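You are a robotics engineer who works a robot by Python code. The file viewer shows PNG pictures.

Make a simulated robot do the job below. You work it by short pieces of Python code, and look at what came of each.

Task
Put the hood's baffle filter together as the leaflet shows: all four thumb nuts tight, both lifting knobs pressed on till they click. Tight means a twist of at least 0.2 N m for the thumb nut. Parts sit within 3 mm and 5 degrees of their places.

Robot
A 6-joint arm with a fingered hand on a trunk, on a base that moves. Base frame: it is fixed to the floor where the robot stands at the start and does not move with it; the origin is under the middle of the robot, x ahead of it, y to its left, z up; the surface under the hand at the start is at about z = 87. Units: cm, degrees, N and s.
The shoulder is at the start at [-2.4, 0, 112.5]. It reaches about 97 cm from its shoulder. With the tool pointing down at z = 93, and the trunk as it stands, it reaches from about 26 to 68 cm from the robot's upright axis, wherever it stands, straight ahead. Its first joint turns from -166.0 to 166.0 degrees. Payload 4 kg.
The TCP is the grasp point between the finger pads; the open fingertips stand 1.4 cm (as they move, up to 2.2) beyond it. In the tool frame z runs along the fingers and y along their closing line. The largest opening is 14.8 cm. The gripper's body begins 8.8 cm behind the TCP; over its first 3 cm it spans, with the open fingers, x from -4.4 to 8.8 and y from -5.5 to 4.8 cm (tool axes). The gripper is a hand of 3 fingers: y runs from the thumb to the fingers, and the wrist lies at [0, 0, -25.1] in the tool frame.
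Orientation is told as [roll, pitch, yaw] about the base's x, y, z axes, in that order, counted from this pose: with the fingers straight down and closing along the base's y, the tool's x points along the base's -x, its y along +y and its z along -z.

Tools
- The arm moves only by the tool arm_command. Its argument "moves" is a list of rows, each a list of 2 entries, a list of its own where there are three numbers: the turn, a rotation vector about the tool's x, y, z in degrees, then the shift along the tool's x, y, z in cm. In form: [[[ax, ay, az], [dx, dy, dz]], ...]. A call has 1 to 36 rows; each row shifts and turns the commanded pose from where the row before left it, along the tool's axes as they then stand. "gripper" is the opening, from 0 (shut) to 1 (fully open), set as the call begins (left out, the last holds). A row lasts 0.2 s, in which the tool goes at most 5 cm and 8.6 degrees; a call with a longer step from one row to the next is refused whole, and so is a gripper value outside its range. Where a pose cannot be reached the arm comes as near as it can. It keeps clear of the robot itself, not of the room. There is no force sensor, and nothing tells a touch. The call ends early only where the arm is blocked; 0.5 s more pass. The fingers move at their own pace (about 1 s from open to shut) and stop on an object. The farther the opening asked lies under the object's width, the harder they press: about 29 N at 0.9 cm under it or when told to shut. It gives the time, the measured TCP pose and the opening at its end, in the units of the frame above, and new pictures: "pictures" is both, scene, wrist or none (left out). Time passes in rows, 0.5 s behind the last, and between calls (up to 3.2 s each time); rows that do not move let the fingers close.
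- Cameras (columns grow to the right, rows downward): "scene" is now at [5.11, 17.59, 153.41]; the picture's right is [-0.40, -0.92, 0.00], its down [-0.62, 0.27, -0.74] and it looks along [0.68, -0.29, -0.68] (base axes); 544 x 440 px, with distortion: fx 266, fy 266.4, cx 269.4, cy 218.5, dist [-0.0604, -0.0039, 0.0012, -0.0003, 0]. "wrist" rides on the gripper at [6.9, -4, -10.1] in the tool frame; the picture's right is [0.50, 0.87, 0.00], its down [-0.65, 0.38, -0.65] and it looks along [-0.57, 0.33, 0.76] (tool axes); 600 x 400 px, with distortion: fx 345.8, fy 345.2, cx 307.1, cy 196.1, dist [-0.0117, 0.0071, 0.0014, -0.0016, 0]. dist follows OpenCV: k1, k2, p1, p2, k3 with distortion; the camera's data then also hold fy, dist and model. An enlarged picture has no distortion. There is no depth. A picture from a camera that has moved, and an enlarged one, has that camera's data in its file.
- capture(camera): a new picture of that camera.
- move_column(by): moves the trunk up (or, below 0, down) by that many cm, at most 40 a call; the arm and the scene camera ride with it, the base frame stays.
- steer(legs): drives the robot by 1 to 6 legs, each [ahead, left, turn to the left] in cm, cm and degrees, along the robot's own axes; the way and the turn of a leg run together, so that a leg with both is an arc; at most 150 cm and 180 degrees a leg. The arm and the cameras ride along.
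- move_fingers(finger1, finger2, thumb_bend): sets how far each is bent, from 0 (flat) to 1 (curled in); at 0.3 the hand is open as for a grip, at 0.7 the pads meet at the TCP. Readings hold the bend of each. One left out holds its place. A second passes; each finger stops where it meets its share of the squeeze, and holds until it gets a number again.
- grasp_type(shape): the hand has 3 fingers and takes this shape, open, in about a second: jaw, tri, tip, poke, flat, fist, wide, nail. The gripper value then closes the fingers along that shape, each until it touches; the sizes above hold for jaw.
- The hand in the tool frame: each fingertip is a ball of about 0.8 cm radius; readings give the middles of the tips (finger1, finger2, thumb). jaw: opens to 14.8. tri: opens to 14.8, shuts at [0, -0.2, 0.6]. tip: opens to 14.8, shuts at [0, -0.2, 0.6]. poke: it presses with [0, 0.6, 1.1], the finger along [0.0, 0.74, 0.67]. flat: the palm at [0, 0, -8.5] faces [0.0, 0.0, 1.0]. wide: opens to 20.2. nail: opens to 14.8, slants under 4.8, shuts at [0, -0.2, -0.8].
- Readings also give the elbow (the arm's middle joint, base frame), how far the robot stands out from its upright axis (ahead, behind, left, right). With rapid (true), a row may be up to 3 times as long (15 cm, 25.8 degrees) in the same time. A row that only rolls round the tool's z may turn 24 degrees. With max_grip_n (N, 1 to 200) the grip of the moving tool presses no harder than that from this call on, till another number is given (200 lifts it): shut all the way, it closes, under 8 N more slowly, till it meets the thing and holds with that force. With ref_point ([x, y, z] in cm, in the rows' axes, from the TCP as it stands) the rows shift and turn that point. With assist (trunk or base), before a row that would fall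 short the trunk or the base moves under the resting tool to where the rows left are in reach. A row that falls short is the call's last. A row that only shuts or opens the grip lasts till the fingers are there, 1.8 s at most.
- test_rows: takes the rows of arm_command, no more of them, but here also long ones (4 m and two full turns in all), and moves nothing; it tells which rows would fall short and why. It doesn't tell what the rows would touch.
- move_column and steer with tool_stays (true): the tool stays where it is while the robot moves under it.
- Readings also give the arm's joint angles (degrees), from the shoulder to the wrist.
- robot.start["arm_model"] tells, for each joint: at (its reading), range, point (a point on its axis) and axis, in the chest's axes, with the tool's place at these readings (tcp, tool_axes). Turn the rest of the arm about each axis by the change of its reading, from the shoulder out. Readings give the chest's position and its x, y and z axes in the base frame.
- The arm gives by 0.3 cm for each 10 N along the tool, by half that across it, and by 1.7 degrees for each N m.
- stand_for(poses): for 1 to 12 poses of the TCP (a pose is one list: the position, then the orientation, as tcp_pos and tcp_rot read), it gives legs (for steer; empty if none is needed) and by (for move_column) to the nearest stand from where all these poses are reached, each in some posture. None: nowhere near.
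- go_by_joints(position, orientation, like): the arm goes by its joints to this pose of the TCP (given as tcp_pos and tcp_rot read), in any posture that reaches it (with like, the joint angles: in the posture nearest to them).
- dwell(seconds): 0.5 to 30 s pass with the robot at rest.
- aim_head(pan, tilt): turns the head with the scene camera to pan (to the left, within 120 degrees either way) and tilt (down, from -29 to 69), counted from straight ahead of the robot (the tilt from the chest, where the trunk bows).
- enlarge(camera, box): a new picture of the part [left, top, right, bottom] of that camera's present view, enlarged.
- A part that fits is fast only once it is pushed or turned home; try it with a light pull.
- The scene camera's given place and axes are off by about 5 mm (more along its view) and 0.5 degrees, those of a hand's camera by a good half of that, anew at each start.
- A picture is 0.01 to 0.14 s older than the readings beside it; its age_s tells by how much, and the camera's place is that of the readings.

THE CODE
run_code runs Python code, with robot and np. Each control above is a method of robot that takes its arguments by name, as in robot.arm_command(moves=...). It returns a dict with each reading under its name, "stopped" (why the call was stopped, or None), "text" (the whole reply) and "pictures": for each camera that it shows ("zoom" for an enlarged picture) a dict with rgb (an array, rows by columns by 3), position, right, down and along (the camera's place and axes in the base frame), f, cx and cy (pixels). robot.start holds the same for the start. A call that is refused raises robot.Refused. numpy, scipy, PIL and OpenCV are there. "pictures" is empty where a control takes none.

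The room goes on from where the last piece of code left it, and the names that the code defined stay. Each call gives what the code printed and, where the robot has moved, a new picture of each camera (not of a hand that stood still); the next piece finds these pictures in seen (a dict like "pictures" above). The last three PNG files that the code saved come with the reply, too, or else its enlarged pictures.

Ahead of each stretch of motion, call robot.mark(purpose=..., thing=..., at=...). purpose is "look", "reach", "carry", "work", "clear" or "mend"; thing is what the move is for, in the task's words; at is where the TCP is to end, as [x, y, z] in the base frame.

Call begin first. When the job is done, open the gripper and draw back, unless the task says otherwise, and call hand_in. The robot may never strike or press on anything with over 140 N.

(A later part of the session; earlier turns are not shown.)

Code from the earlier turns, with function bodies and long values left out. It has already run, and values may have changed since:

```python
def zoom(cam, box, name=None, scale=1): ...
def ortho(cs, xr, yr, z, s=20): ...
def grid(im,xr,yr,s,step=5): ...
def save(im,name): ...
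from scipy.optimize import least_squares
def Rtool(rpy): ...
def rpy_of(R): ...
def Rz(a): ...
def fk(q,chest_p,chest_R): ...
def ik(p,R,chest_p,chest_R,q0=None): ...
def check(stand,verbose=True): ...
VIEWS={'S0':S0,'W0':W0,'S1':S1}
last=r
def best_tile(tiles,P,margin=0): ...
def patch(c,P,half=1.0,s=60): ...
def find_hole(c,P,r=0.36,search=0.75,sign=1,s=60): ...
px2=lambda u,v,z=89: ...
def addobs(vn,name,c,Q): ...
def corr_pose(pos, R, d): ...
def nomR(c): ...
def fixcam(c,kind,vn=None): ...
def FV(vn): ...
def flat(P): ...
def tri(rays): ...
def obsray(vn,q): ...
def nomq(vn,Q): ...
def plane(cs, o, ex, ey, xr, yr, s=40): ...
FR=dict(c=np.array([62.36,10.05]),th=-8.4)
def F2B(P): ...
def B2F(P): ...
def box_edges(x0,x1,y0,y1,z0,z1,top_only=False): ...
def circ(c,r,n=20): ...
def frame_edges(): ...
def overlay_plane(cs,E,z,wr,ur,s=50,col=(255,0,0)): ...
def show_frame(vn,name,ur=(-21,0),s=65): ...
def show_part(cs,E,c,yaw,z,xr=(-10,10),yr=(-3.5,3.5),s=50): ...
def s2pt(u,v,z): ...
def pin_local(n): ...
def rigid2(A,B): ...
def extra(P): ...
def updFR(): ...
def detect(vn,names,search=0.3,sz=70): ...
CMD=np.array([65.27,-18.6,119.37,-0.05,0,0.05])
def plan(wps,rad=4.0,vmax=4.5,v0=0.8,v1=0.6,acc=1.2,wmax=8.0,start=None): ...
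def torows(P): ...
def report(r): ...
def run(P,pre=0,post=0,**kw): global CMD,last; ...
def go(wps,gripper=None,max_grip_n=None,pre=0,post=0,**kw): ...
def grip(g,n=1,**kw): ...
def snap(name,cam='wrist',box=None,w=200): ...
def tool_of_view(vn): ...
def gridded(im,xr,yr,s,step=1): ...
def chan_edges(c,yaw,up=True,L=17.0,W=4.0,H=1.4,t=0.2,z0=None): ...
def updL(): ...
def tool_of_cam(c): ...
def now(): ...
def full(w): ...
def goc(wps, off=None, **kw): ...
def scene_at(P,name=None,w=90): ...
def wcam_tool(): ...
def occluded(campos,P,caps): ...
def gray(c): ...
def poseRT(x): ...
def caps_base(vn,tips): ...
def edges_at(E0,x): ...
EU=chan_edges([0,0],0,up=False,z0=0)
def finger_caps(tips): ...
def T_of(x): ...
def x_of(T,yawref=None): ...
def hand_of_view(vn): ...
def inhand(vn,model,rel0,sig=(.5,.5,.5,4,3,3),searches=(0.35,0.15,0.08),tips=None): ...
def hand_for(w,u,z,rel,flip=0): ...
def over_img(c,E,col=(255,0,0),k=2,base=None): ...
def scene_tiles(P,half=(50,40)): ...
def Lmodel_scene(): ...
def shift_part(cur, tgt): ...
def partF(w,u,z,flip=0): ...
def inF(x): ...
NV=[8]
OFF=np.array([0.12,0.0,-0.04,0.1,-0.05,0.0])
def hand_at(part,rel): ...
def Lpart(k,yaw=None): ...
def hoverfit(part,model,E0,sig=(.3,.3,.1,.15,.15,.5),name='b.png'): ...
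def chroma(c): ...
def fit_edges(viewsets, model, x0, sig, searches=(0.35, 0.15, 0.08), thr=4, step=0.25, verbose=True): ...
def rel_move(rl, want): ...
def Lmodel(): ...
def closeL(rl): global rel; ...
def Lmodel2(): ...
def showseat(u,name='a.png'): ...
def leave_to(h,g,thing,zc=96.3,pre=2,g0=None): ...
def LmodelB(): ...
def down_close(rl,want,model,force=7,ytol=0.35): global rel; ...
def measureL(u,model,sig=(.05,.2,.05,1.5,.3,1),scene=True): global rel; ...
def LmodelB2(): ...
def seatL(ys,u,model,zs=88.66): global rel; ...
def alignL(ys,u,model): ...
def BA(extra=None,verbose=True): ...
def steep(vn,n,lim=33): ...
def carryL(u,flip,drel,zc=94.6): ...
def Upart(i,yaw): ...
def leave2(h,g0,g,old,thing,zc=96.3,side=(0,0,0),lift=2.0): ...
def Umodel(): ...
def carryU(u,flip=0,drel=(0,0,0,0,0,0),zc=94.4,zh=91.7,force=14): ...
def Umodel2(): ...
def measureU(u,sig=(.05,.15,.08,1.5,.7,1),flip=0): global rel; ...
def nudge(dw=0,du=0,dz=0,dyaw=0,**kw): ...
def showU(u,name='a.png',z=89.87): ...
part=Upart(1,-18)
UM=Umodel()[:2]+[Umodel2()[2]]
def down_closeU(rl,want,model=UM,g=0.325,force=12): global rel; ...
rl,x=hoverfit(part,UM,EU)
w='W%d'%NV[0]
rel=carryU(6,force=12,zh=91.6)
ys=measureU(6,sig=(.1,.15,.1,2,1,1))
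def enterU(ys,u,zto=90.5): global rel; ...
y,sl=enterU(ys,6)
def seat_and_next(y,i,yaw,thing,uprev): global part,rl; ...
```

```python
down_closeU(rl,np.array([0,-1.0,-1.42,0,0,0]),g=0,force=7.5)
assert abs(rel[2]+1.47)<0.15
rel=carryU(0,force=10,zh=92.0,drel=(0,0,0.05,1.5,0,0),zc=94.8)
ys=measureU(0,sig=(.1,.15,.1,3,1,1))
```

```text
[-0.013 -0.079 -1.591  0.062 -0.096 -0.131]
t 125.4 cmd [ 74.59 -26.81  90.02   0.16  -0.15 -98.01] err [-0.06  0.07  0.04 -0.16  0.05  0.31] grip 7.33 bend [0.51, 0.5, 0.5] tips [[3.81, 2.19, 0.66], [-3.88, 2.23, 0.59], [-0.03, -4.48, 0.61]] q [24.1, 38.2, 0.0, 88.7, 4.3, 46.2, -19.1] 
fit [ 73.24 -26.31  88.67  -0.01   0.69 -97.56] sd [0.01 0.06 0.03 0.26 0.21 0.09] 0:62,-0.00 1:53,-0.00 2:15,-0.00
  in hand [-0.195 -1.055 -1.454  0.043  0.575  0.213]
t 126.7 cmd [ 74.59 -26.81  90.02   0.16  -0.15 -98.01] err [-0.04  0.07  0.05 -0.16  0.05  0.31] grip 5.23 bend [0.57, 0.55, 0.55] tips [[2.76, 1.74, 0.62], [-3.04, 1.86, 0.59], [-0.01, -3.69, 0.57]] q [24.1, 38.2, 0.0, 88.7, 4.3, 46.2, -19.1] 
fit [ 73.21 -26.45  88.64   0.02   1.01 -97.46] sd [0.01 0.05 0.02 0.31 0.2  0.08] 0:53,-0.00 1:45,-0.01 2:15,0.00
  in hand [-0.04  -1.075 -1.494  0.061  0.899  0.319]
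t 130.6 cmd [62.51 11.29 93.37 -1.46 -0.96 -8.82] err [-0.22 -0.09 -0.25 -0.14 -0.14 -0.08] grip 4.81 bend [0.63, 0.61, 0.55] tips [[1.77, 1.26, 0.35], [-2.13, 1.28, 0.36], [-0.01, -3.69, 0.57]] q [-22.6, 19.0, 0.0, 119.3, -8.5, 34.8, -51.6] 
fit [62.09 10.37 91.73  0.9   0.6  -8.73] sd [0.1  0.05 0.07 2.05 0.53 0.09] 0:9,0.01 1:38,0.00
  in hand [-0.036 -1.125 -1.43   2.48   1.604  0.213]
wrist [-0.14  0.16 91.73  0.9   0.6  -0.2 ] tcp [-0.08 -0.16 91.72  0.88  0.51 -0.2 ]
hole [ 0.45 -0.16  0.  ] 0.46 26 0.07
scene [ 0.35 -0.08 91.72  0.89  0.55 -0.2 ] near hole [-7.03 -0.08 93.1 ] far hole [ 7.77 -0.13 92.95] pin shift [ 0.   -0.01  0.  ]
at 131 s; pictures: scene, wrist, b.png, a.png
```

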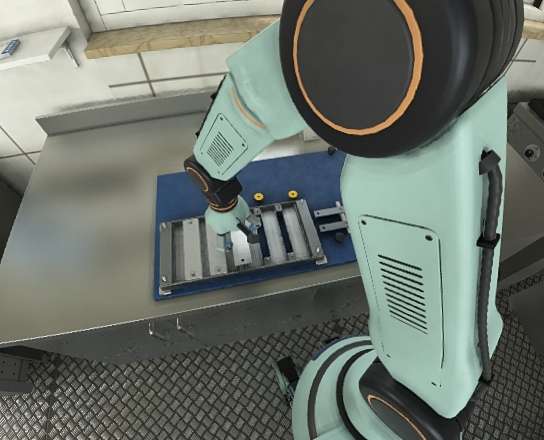

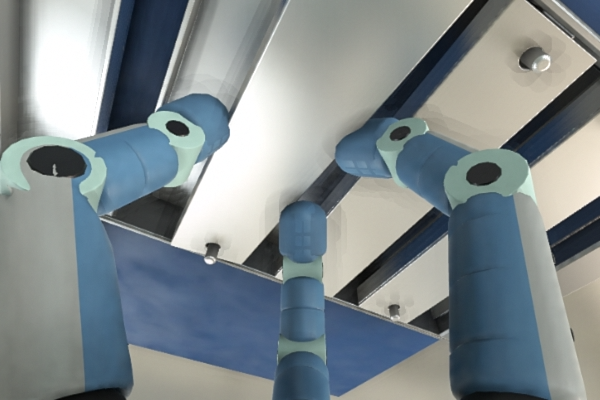

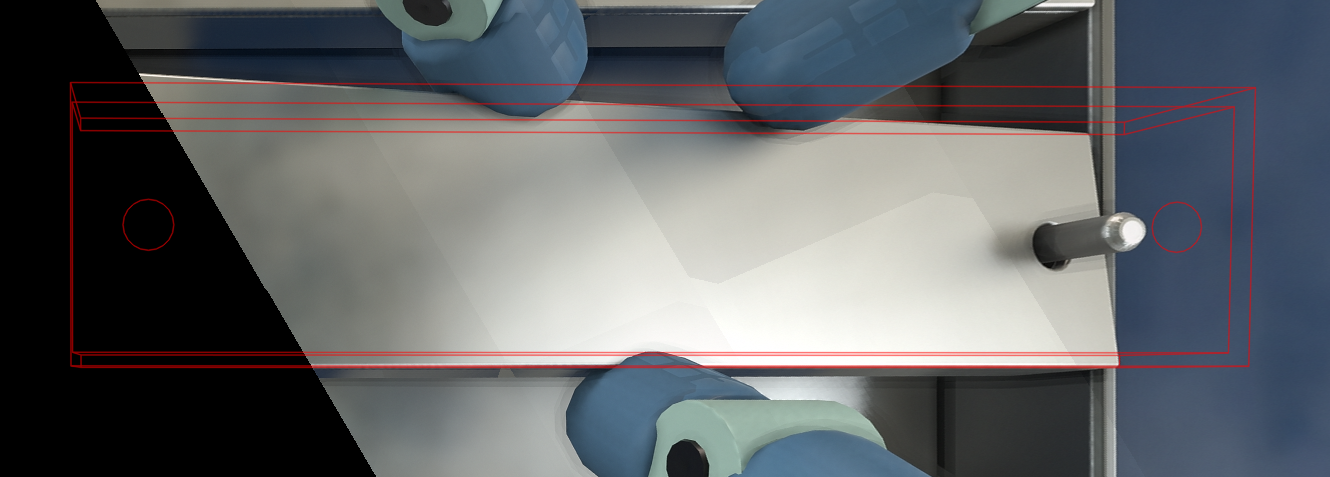

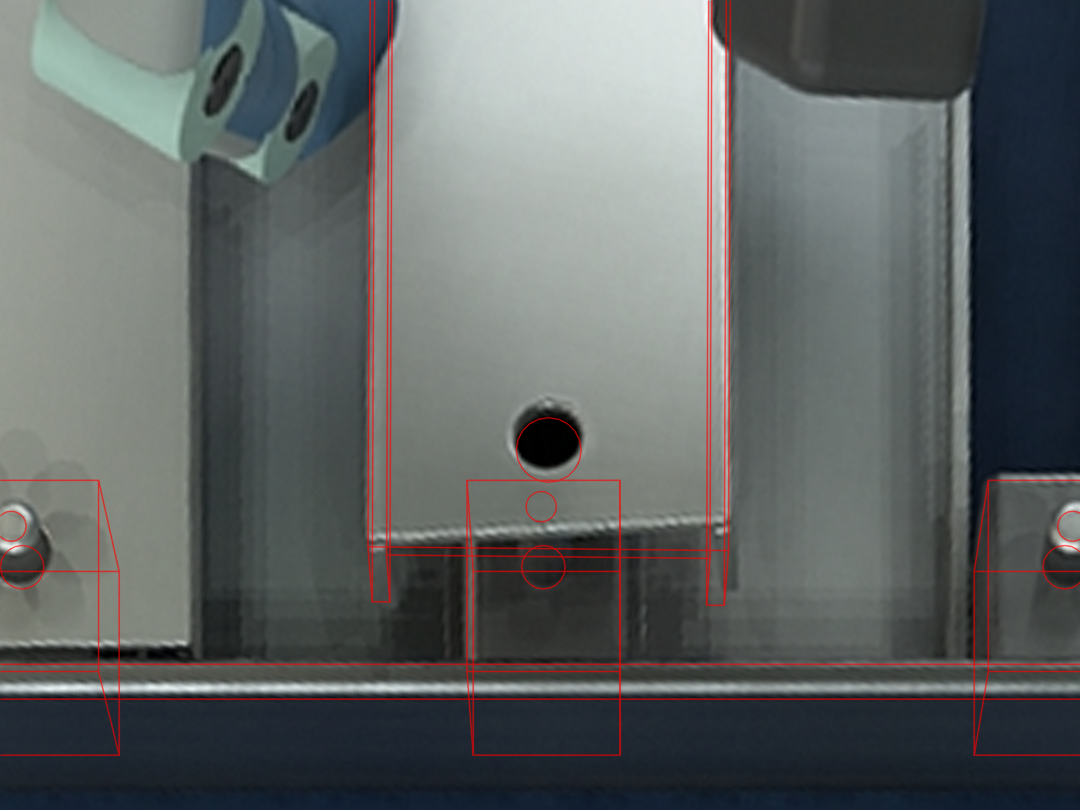

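```python
w='W%d'%NV[0]; s='S%d'%NV[0]
# manual picks: rectified pictures -> rays
yb=x_of(T_of(hand_of_view(w))@T_of(rel),-8)
def wray(u,v):
    P=np.r_[yb[:2],yb[2]+1.4]+Rz(yb[5])@[u/70-9.5,3.2-v/70,0]; c=FV(w)[0]['position']; d=P-c; return c,d/np.linalg.norm(d)
def sray(u,v):
    P=F2B([-2-v/90,6-u/90,ys[2]+1.4]); c=FV(s)[0]['position']; d=P-c; return c,d/np.linalg.norm(d)
pk=[(wray(1088,133),(8.5,2,1.4)),(wray(1119,366),(8.5,-2,1.4)),(wray(1052,247),(7.4,0,1.4)),(sray(547,435),(-7.4,0,1.4)),(sray(370,543),(-8.5,2,1.4)),(sray(729,520),(-8.5,-2,1.4))]
ln=[(wray(142,73),2),(wray(600,101),2),(wray(320,364),-2)]
def res(x):
    T=T_of(x); o=[]
    for (c,d),p in pk: o+=list(np.cross((T@np.r_[p,1])[:3]-c,d))
    for (c,d),yy in ln:
        n=np.cross(d,T[:3,0]); o.append(((T@[0,yy,1.4,1])[:3]-c)@n/np.linalg.norm(n))
    return np.array(o)
f=least_squares(res,yb+[0,0,-.3,-5,10,0]); yt=f.x; print(inF(yt).round(2),np.abs(f.fun).max().round(3))
T=T_of(yt); print('near hole',B2F((T@[-7.4,0,1.3,1])[:3]).round(2),'far hole',B2F((T@[7.4,0,1.3,1])[:3]).round(2))
relt=x_of(np.linalg.inv(T_of(hand_of_view(w)))@T); print(relt.round(2))
for tp in last['fingertips']: print('tip in part',(np.linalg.inv(T_of(relt))@[-tp[0],tp[1],-tp[2],1])[:3].round(2))
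c=fixcam(zoom('wrist',[0,0,600,400]),'W'); save(over_img(c,edges_at(EU,yt),(0,255,0)),'a.png'); scene_at(F2B([0,0,92]),'b.png',w=90)
```

```text
[-0.28 -0.09 91.52 -4.99  9.85  0.63] 0.164
near hole [-7.35 -0.06 94.06] far hole [ 7.23  0.1  91.53]
[-0.18 -1.37 -1.65 -3.37 10.83  1.31]
tip in part [-1.74  2.6   1.14]
tip in part [2.09 2.49 1.86]
tip in part [-0.06 -2.38  0.94]
at 131 s; pictures: a.png, b.png
```

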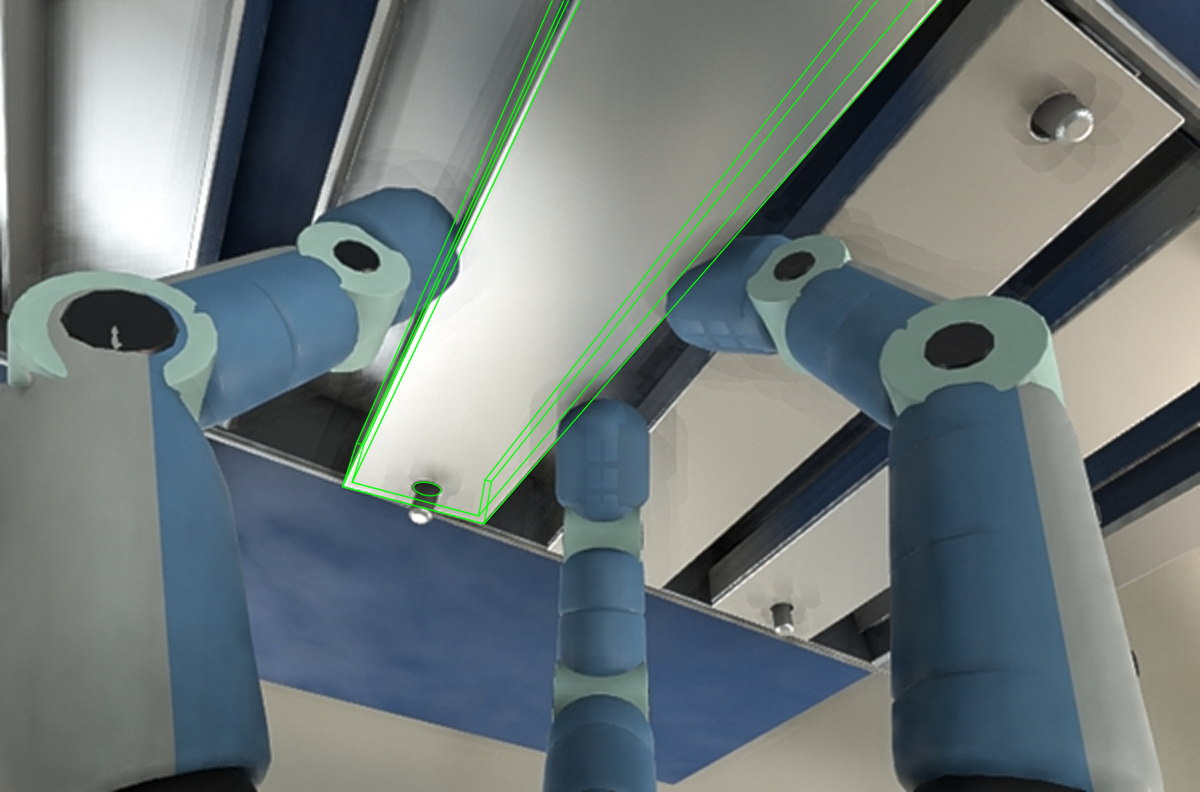

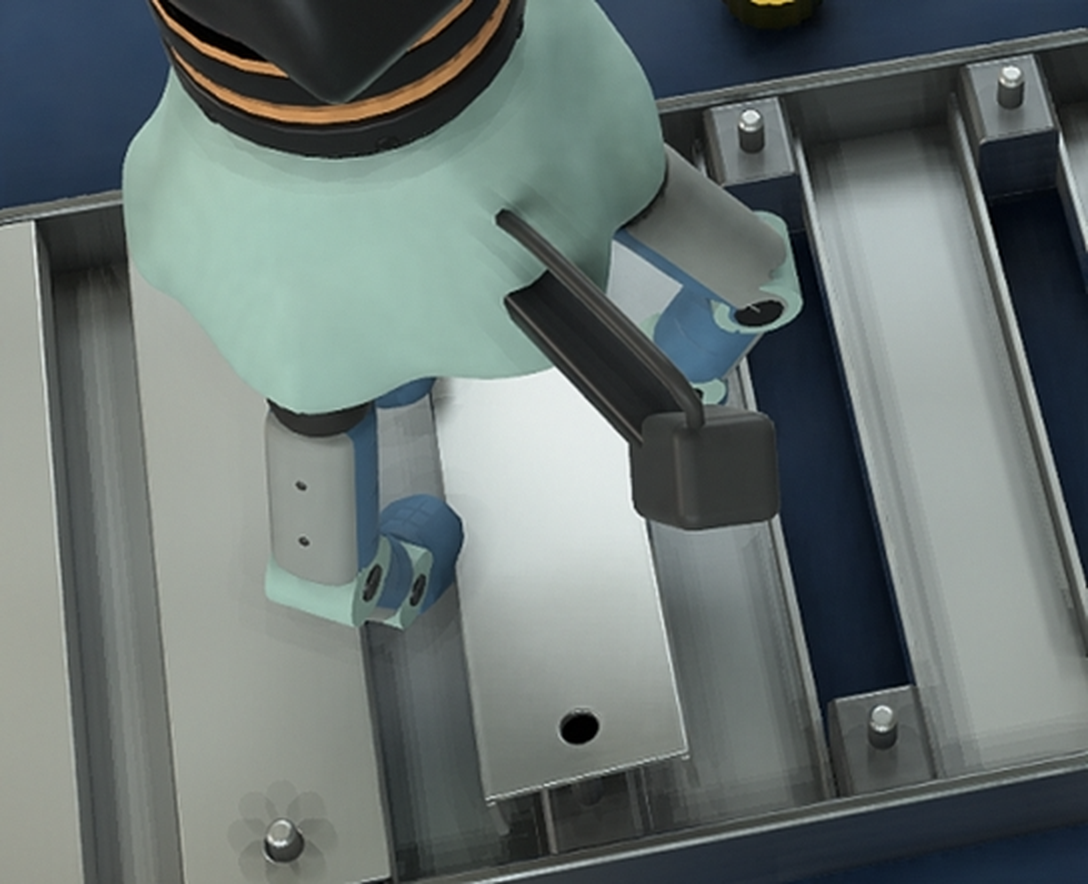

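```python
robot.mark(purpose='mend',thing='third upper baffle',at=list(F2B([0,1,91.5])))
def about_far(yt,roll,pitch,yaw,dz=0,dw=0,du=0):
    Hf=(T_of(yt)@[7.4,0,1.3,1])[:3]+Rz(FR['th'])@[dw,du,dz]; x=np.r_[0,0,0,roll,pitch,FR['th']+yaw]; x[:3]=Hf-poseRT(x)[0]@[7.4,0,1.3]; return x
y1=about_far(yt,-2.5,6.3,0.4,dz=-0.1); h=shift_part(yt,y1); print(h-CMD)
go([h],vmax=0.5,v0=0.4,v1=0.3)
NV[0]+=1; w='W%d'%NV[0]; s='S%d'%NV[0]; snap(w,w=150)
r2,y=inhand(w,Umodel2(),relt,sig=(.1,.15,.1,2,1.5,1),searches=(0.25,0.12,0.05))
T=T_of(y); print(inF(y).round(2),'near hole',B2F((T@[-7.4,0,1.3,1])[:3]).round(2),'far hole',B2F((T@[7.4,0,1.3,1])[:3]).round(2))
VIEWS[s]=scene_tiles(F2B([-4,0,91]),(44,30)); zn=(T@[-7.4,0,1.4,1])[2]
save(overlay_plane(FV(s),np.vstack([frame_edges(),edges_at(EU,y)]),zn,(-11,-2),(-6,6),90),'a.png')
c=fixcam(zoom('wrist',[0,0,600,400]),'W'); save(over_img(c,edges_at(EU,y),(0,255,0)),'b.png')
```

```text
[-0.09   0.014 -0.494  2.543 -3.499 -0.705]
t 131.1 cmd [62.42 11.31 92.88  1.09 -4.46 -9.53] err [-0.16 -0.1  -0.17 -0.29  0.26  0.03] grip 4.81 bend [0.63, 0.61, 0.55] tips [[1.77, 1.26, 0.35], [-2.18, 1.35, 0.37], [-0.01, -3.69, 0.57]] q [-22.2, 17.8, 0.0, 122.8, -9.0, 28.5, -50.9] 
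fit [62.   10.08 90.83 -2.58  6.41 -8.58] sd [0.06 0.01 0.03 0.49 0.18 0.07] 0:44,-0.00 1:45,-0.00 2:13,0.00
  in hand [-0.165 -1.26  -1.795 -3.402 10.604  0.699]
[-0.19 -0.14 90.83 -2.58  6.41 -0.05] near hole [-7.4  -0.07 92.95] far hole [ 7.31 -0.09 91.3 ]
at 131 s; pictures: scene, wrist, a.png, b.png
```

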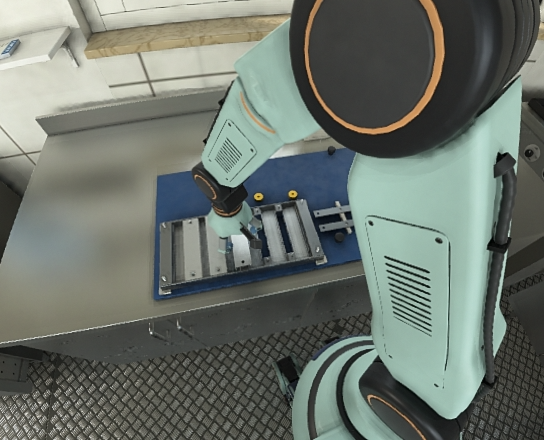

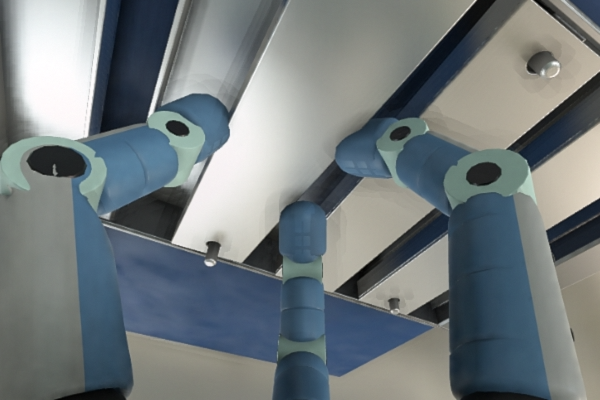

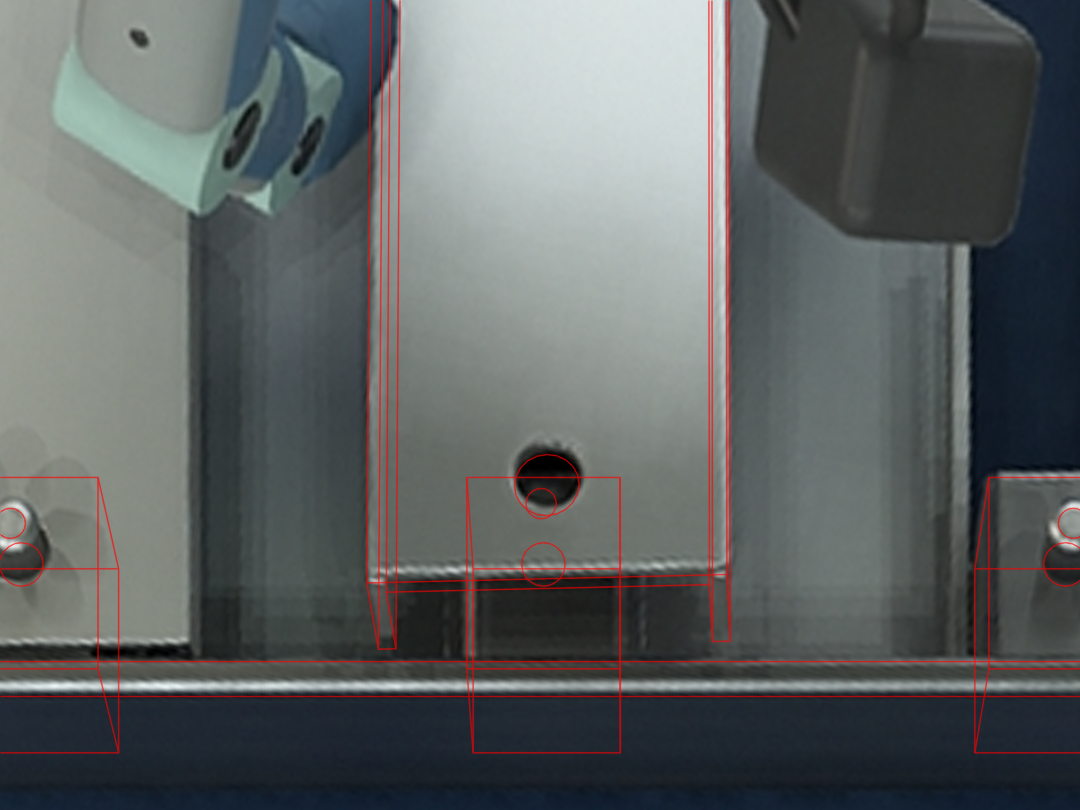

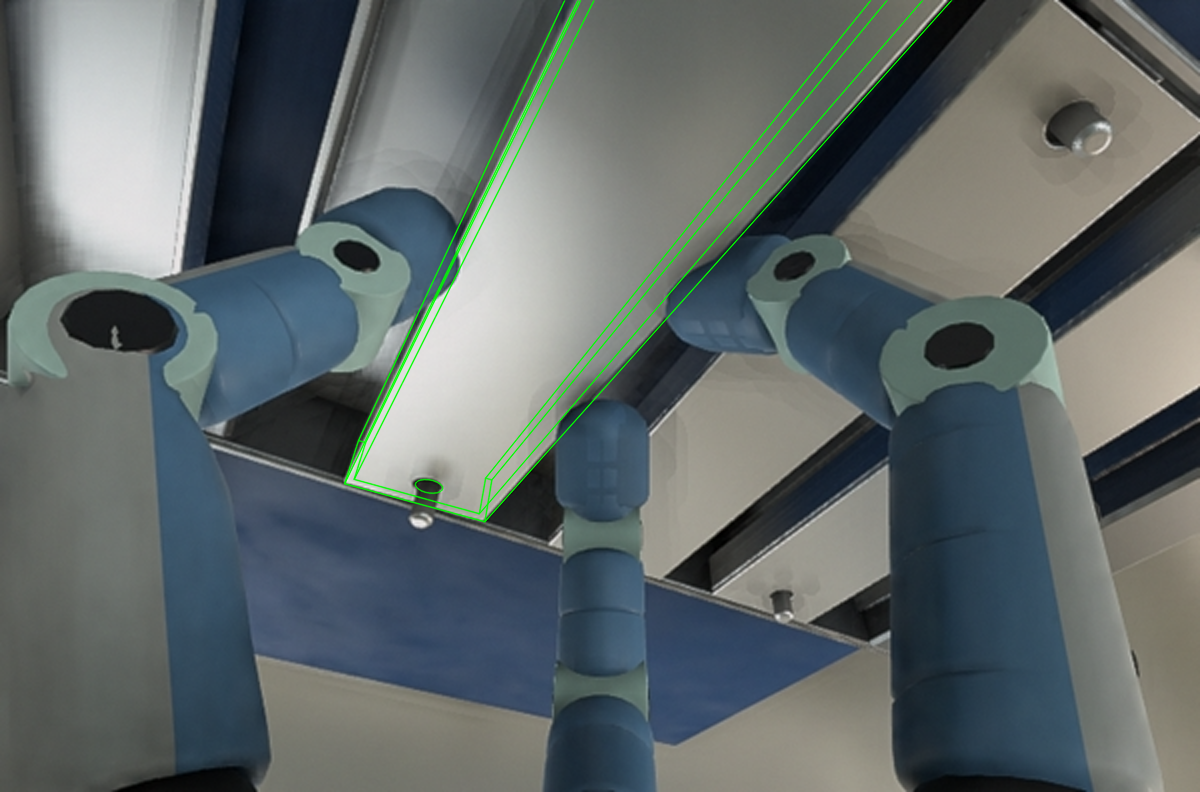

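```python
y1=about_far(y,-1.2,3.0,0.0,dz=-0.08,du=0.05,dw=0.02); h=shift_part(y,y1); print(h-CMD)
go([h],vmax=0.5,v0=0.35,v1=0.3)
NV[0]+=1; w='W%d'%NV[0]; s='S%d'%NV[0]; snap(w,w=150)
r2,y=inhand(w,Umodel2(),r2,sig=(.1,.15,.1,2,1.5,1),searches=(0.25,0.12,0.05))
T=T_of(y); print(inF(y).round(2),'near hole',B2F((T@[-7.4,0,1.3,1])[:3]).round(2),'far hole',B2F((T@[7.4,0,1.3,1])[:3]).round(2))
VIEWS[s]=scene_tiles(F2B([-4,0,91]),(44,30)); zn=(T@[-7.4,0,1.4,1])[2]
save(overlay_plane(FV(s),None,zn,(-11,-2),(-6,6),90),'a.png')
```

```text
[-0.057  0.033 -0.486  1.443 -3.381 -0.214]
t 131.7 cmd [62.36 11.34 92.39  2.53 -7.84 -9.74] err [-0.1   0.06 -0.14 -0.13 -0.16  0.04] grip 4.82 bend [0.63, 0.61, 0.54] tips [[1.78, 1.31, 0.32], [-2.18, 1.35, 0.37], [-0.01, -3.69, 0.57]] q [-22.8, 17.0, 0.0, 126.2, -13.6, 22.3, -45.8] 
fit [62.19 10.29 90.61 -0.62  3.17 -8.59] sd [0.06 0.01 0.03 0.41 0.18 0.08] 0:44,-0.00 1:45,-0.00 2:13,0.00
  in hand [-0.133 -1.272 -1.825 -2.958 11.223  0.623]
[-0.03  0.09 90.61 -0.62  3.17 -0.06] near hole [-7.34  0.11 92.31] far hole [ 7.43  0.1  91.49]
at 132 s; pictures: scene, wrist, a.png
```

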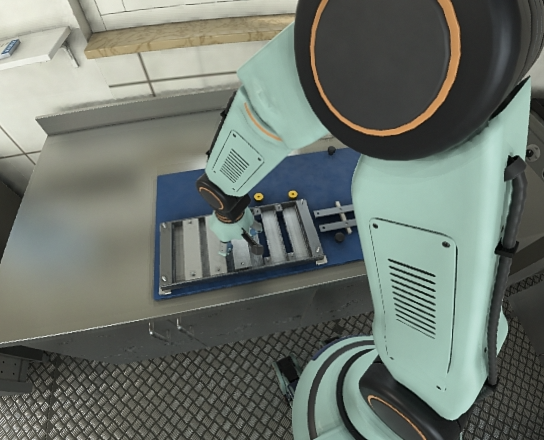

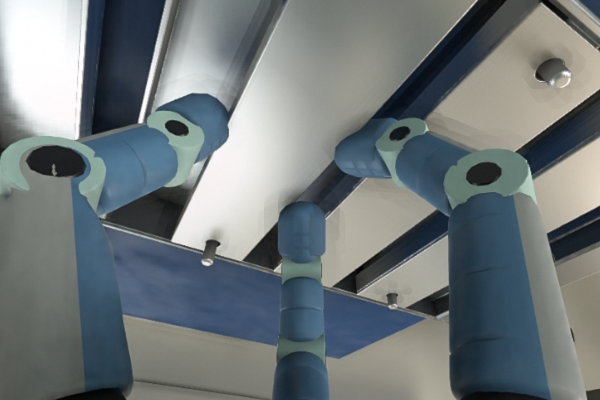

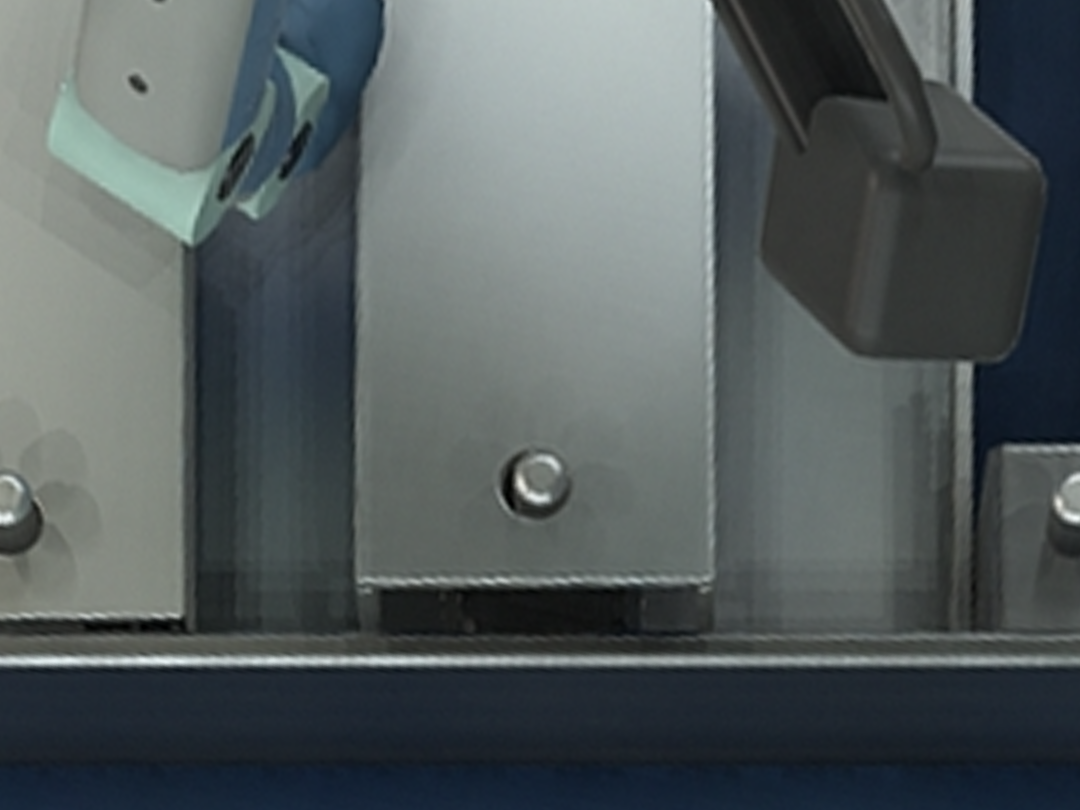

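```python
go([CMD+np.r_[Rz(FR['th'])@[0,-0.06,-0.62],0,-1.0,0]],vmax=0.3,v0=0.25,v1=0.15)
def hoverfit(part,model,E0,sig=(.3,.3,.08,.08,.08,.5),name='b.png'):
    NV[0]+=1; w='W%d'%NV[0]; snap(w,w=150)
    x=fit_edges([(FV(w),caps_base(w,last['fingertips']))],model,part,sig,searches=(0.25,0.12,0.06))
    rl=x_of(np.linalg.inv(T_of(hand_of_view(w)))@T_of(x)); print('  part-expected',(x-part).round(2),'rel',rl.round(2))
    save(show_part(FV(w),edges_at(E0,x),x[:2],x[5],x[2]+1.4,s=70,xr=(-9.5,9.5),yr=(-3.6,3.2)),name); return rl,x
part=Upart(4,-98); h=hand_at(part,np.array([0,-1.05,-3.35,0,0,0]))+OFF
leave2(h,0.425,0.5,'upper baffle','fourth upper baffle',side=Rz(FR['th'])@[0,-0.05,0])
rl,x=hoverfit(part,UM,EU); showU(0)
```

```text
t 132.5 cmd [62.35 11.28 91.77  2.53 -8.84 -9.74] err [-0.1   0.01  0.03 -0.33  0.34  0.14] grip 4.83 bend [0.63, 0.61, 0.54] tips [[1.82, 1.32, 0.44], [-2.18, 1.35, 0.37], [-0.01, -3.69, 0.57]] q [-22.9, 17.6, 0.0, 126.7, -15.6, 20.9, -43.7] 
t 133.8 cmd [62.35 11.28 91.77  2.53 -8.84 -9.74] err [-0.09 -0.    0.03  0.07  0.14  0.04] grip 6.17 bend [0.54, 0.53, 0.53] tips [[3.28, 1.78, 0.61], [-3.43, 1.98, 0.61], [0.0, -4.0, 0.59]] q [-22.7, 17.6, 0.0, 127.0, -15.2, 20.3, -44.3] 
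t 134.8 cmd [62.35 11.23 93.77  2.53 -8.84 -9.74] err [-0.14  0.02 -0.06  0.07  0.14 -0.06] grip 6.29 bend [0.52, 0.53, 0.53] tips [[3.56, 2.15, 0.57], [-3.43, 1.98, 0.61], [0.0, -4.0, 0.59]] q [-22.9, 14.7, 0.0, 126.7, -13.5, 23.3, -45.9] 
t 138.2 cmd [ 50.76 -29.95  91.66   0.1   -0.05 -97.72] err [-0.11 -0.25 -0.07 -0.1  -0.05 -0.18] grip 7.29 bend [0.5, 0.5, 0.5] tips [[3.82, 2.14, 0.58], [-3.88, 2.2, 0.61], [0.0, -4.56, 0.69]] q [43.7, 18.3, 0.0, 127.9, 10.8, 28.6, -44.9] 
fit [ 49.61 -29.75  88.34  -0.    -0.   -97.73] sd [0.   0.03 0.02 0.08 0.08 0.05] 0:61,0.00 1:52,0.00 2:15,0.00
  part-expected [ 0.01  0.05 -0.01 -0.   -0.   -0.01] rel [-0.19 -0.95 -3.17  0.    0.01  0.19]
at 138 s; pictures: scene, wrist, b.png, a.png
```

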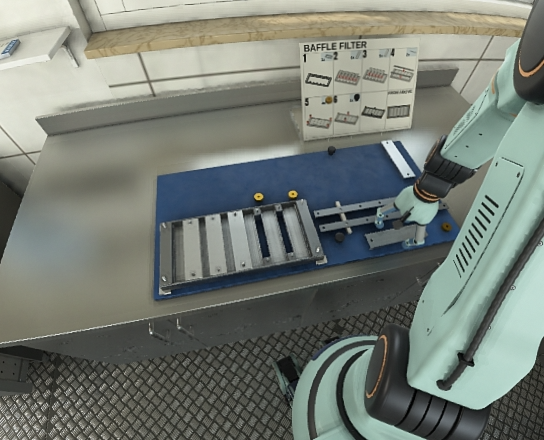

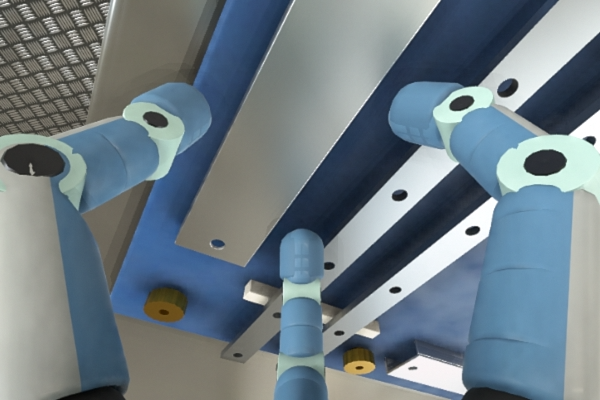

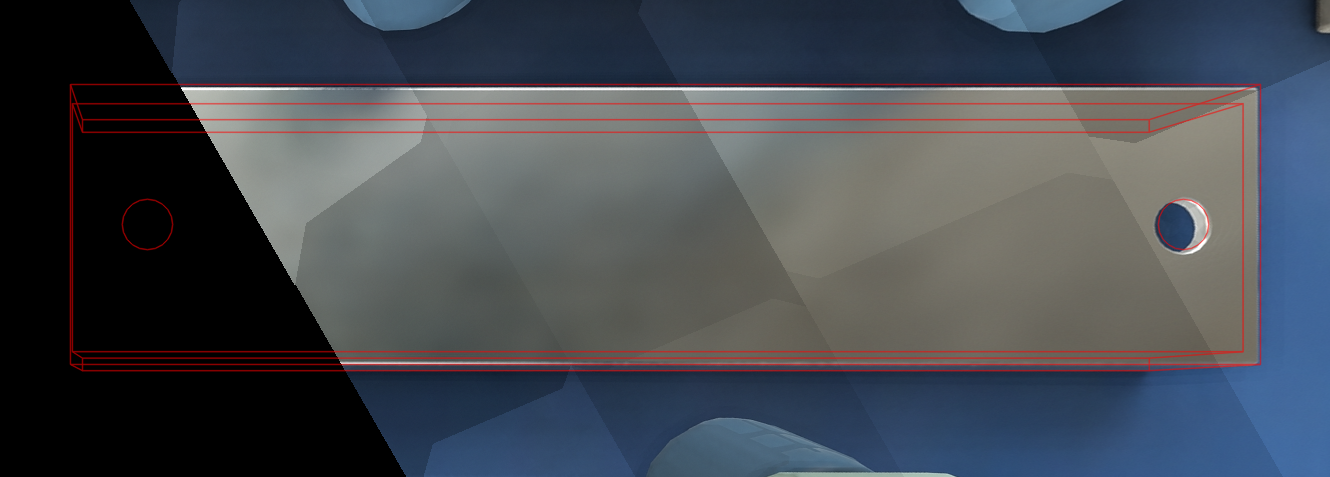

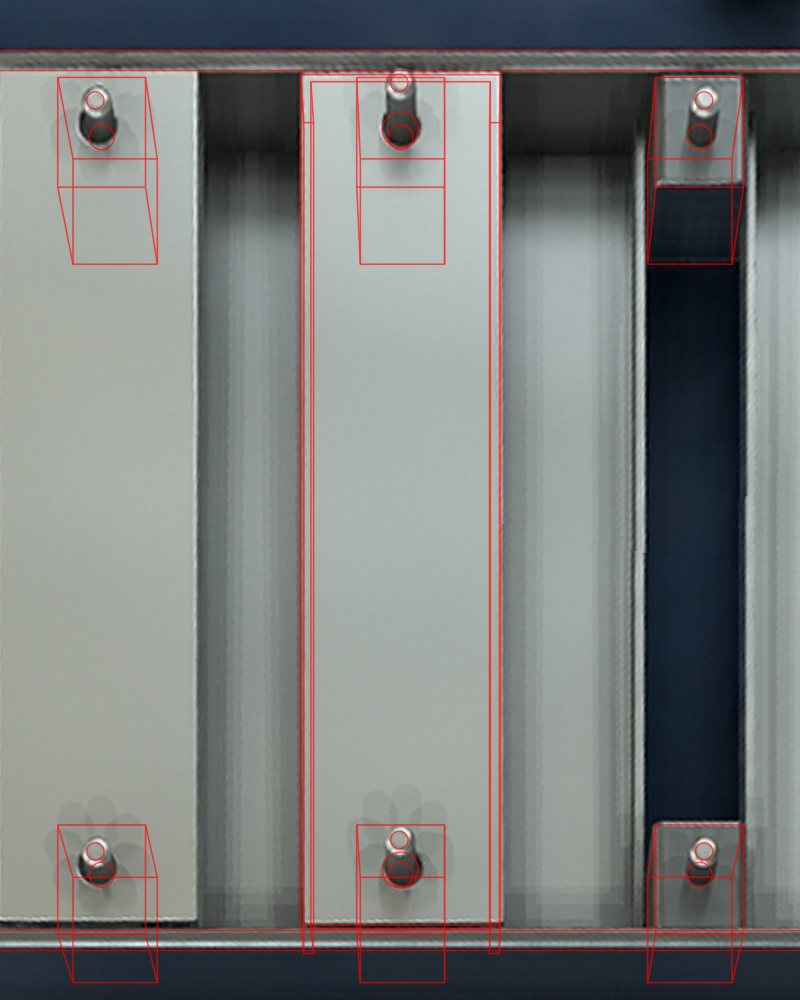

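```python
def flatfit(part,model,E0=None):
    NV[0]+=1; w='W%d'%NV[0]; snap(w,w=150)
    x=fit_edges([(FV(w),caps_base(w,last['fingertips']))],model,part,(.3,.3,.1,.08,.08,1),searches=(0.25,0.12,0.06))
    rl=x_of(np.linalg.inv(T_of(hand_of_view(w)))@T_of(x)); print('  part-expected',(x-part).round(2),'rel',rl.round(2),'by readings',round(part[2]-(hand_of_view(w)[2]+last['tcp_pos'][2])/2,2))
    if E0 is not None: save(show_part(FV(w),edges_at(E0,x),x[:2],x[5],x[2]+1.4,s=70,xr=(-9.5,9.5),yr=(-3.6,3.2)),'b.png')
    return rl
def pickU(rl,part,force=7.5):
    global rel
    h=rel_move(rl,np.array([0,-1.0,-1.4,0,0,0])); h[2]=part[2]+1.4-0.08; print(h-CMD); assert np.abs(h-CMD)[:2].max()<0.5
    m=h.copy(); m[2]=CMD[2]-0.4
    go([m,h],vmax=0.55,v0=0.35,v1=0.2,rad=0.15)
    r2=flatfit(part,UM)
    assert abs(r2[1]+1)<0.3 and abs(r2[5])<1.5 and abs(r2[0])<0.4 and r2[2]>-1.53,'check'
    run(np.array([CMD]),pre=1,gripper=0,max_grip_n=force)
    rel=flatfit(part,UM,EU)
pickU(rl,part)
```

```text
[ 0.081  0.178 -1.99   0.001  0.013  0.188]
t 139.3 cmd [ 50.85 -29.77  89.67   0.1   -0.04 -97.53] err [-0.11 -0.01  0.07 -0.   -0.06  0.13] grip 7.29 bend [0.5, 0.5, 0.5] tips [[3.82, 2.14, 0.58], [-3.88, 2.2, 0.61], [0.0, -4.56, 0.69]] q [43.0, 20.8, 0.0, 128.4, 12.0, 25.6, -46.1] 
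fit [ 49.68 -29.82  88.33  -0.    -0.01 -97.67] sd [0.   0.03 0.02 0.08 0.07 0.05] 0:64,-0.00 1:54,0.00 2:15,0.00
  part-expected [ 0.08 -0.01 -0.02 -0.   -0.01  0.05] rel [ 0.13 -1.04 -1.37 -0.11  0.06 -0.33] by readings -1.37
t 140.4 cmd [ 50.85 -29.77  89.67   0.1   -0.04 -97.53] err [-0.1  -0.02  0.09  0.1  -0.16  0.13] grip 5.36 bend [0.54, 0.55, 0.56] tips [[3.19, 1.86, 0.6], [-3.19, 1.87, 0.53], [-0.06, -3.5, 0.64]] q [43.0, 20.7, 0.0, 128.4, 11.9, 25.6, -46.0] 
fit [ 49.81 -29.42  88.62   0.01   0.   -97.74] sd [0.01 0.03 0.02 0.08 0.08 0.05] 0:55,0.00 1:42,0.00 2:15,0.00
  part-expected [ 0.2   0.39  0.26  0.01  0.   -0.02] rel [-0.28 -0.98 -1.11 -0.12  0.12 -0.38] by readings -1.39
at 140 s; pictures: scene, wrist, b.png
```

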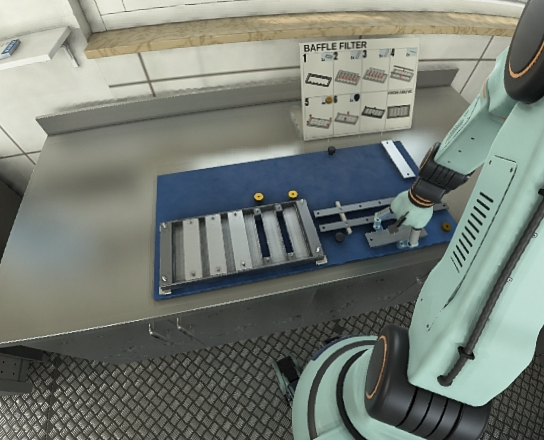

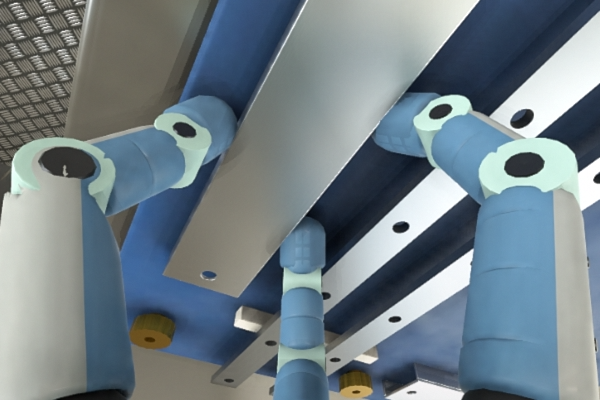

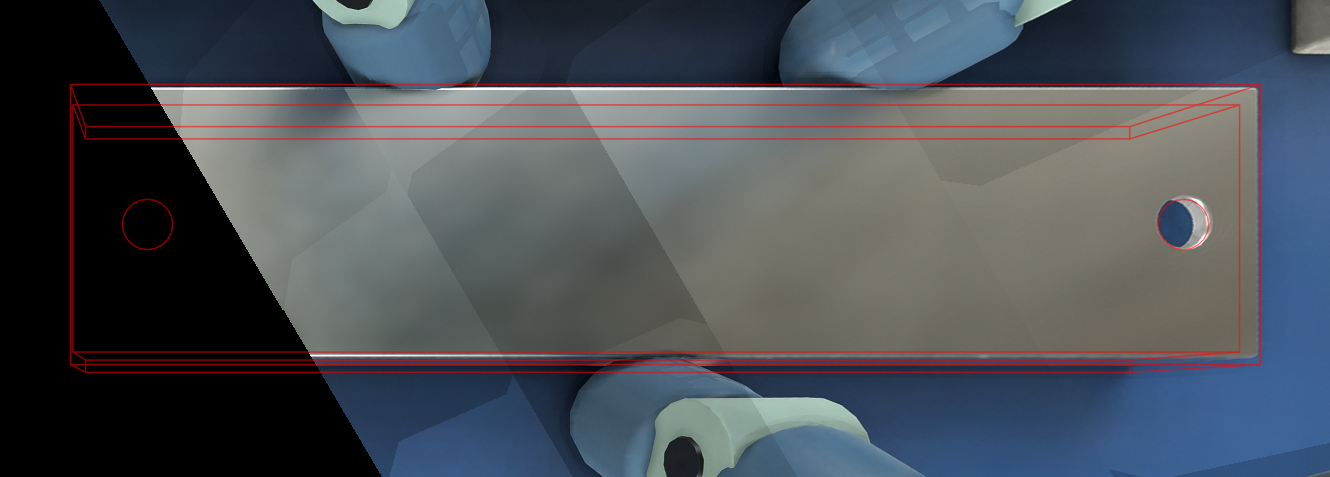

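```python
rel=np.array([0.13,-0.89,-1.38,0,0,-0.35])
rel,y=inhand('W%d'%NV[0],Umodel2(),rel,sig=(.1,.1,.05,.3,.2,1),searches=(0.1,0.06,0.04))
rel=carryU(-6,force=7.5,zh=91.65,zc=94.8)
ys=measureU(-6,sig=(.1,.15,.1,2,1,1))
```

```text
fit [ 49.89 -29.84  88.32  -0.    -0.18 -97.85] sd [0.01 0.04 0.02 0.25 0.14 0.06] 0:50,-0.00 1:49,-0.00 2:15,0.00
  in hand [ 0.131 -0.841 -1.4   -0.128 -0.063 -0.488]
t 144.5 cmd [61.42  5.11 93.01  0.23  0.01 -8.04] err [-0.16  0.06 -0.03  0.17 -0.01  0.14] grip 4.97 bend [0.59, 0.59, 0.56] tips [[2.43, 1.59, 0.51], [-2.5, 1.51, 0.52], [-0.09, -3.49, 0.63]] q [-13.5, 16.0, 0.0, 124.8, -2.8, 31.8, -66.1] 
fit [61.23  4.33 91.54  0.52  0.62 -8.17] sd [0.05 0.01 0.03 0.45 0.21 0.08] 0:46,-0.00 1:48,-0.00 2:15,0.00
  in hand [ 0.212 -0.956 -1.433  0.266  0.46  -0.105]
wrist [-0.09 -5.95 91.54  0.52  0.62  0.36] tcp [ 0.04 -6.05 91.54  0.67  0.46  0.53]
hole [-0.06  0.05  0.  ] 0.37 79 0.015
scene [-0.09 -5.96 91.54  0.59  0.54  0.45] near hole [-7.48 -6.03 92.91] far hole [ 7.32 -5.92 92.77] pin shift [ 0.01 -0.    0.  ]
at 144 s; pictures: scene, wrist, b.png, a.png
```

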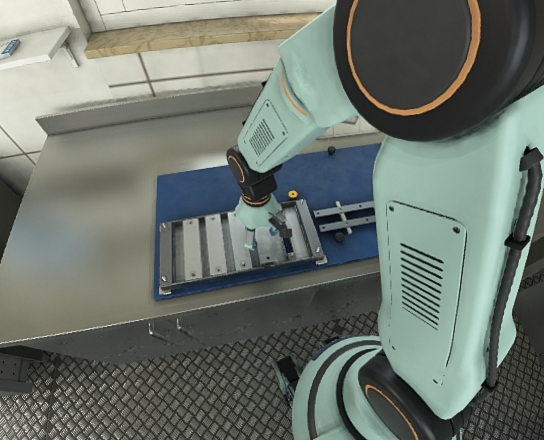

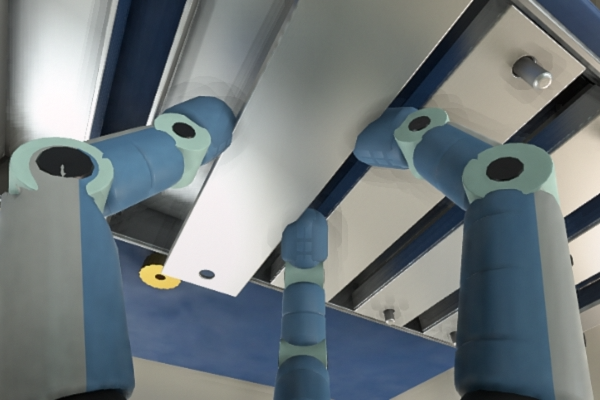

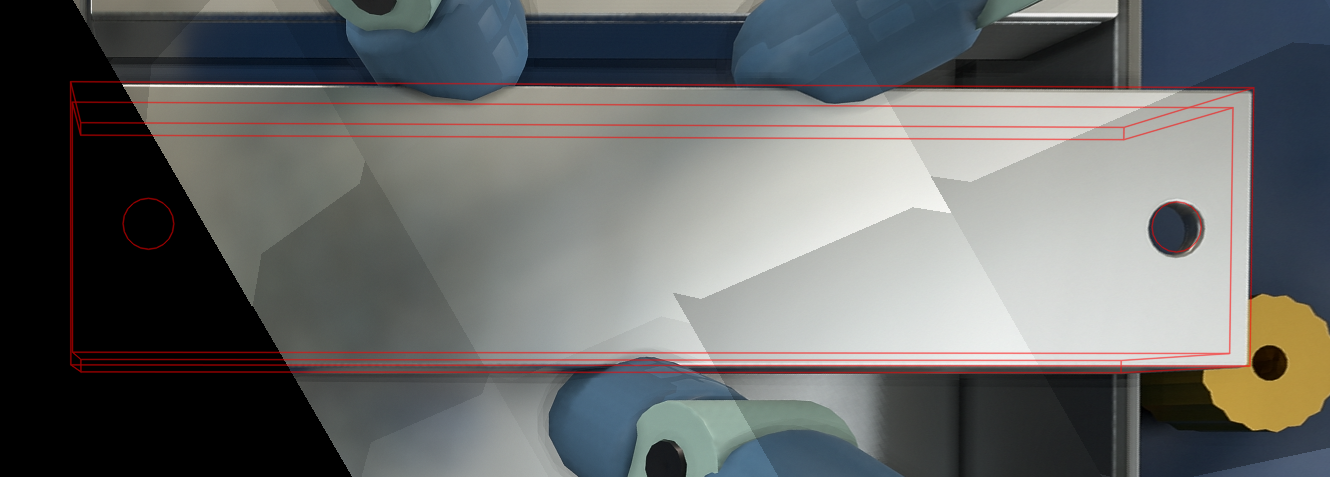

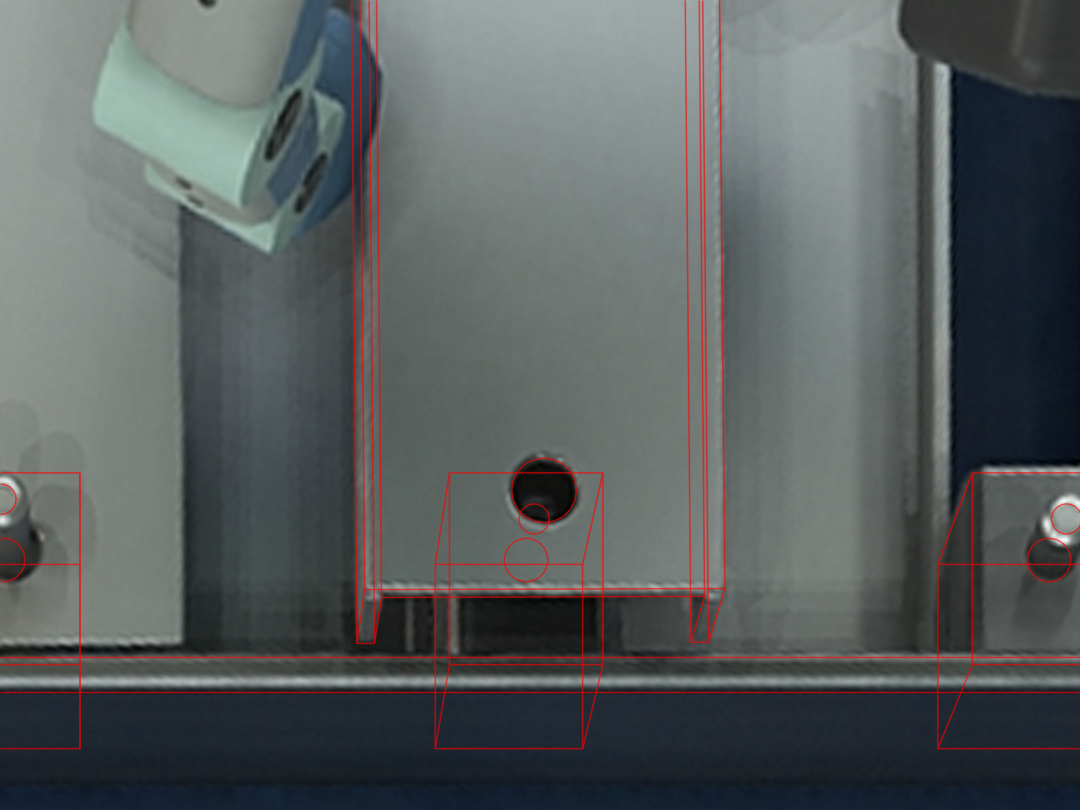

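```python
ys[:3]+=Rz(FR['th'])@[0.03,0,0]
y,sl=enterU(ys,-6)
```

```text
t 145.7 cmd [61.47  5.07 91.97  0.23  0.01 -8.26] err [-0.2  -0.01 -0.07  0.17 -0.01  0.26] grip 4.97 bend [0.59, 0.59, 0.56] tips [[2.43, 1.59, 0.51], [-2.5, 1.51, 0.52], [-0.09, -3.49, 0.63]] q [-13.2, 17.4, 0.0, 124.9, -2.8, 30.3, -66.3] 
fit [61.4   4.17 90.48  0.54  0.69 -8.26] sd [0.05 0.01 0.03 0.44 0.2  0.08] 0:47,0.00 1:47,-0.00 2:15,0.00
  in hand [ 0.232 -0.958 -1.442  0.25   0.659 -0.199]
[ 0.1  -6.08 90.48  0.54  0.69  0.27] slip [ 0.02 -0.   -0.01 -0.02  0.2  -0.09]
at 146 s; pictures: scene, wrist, c.png
```

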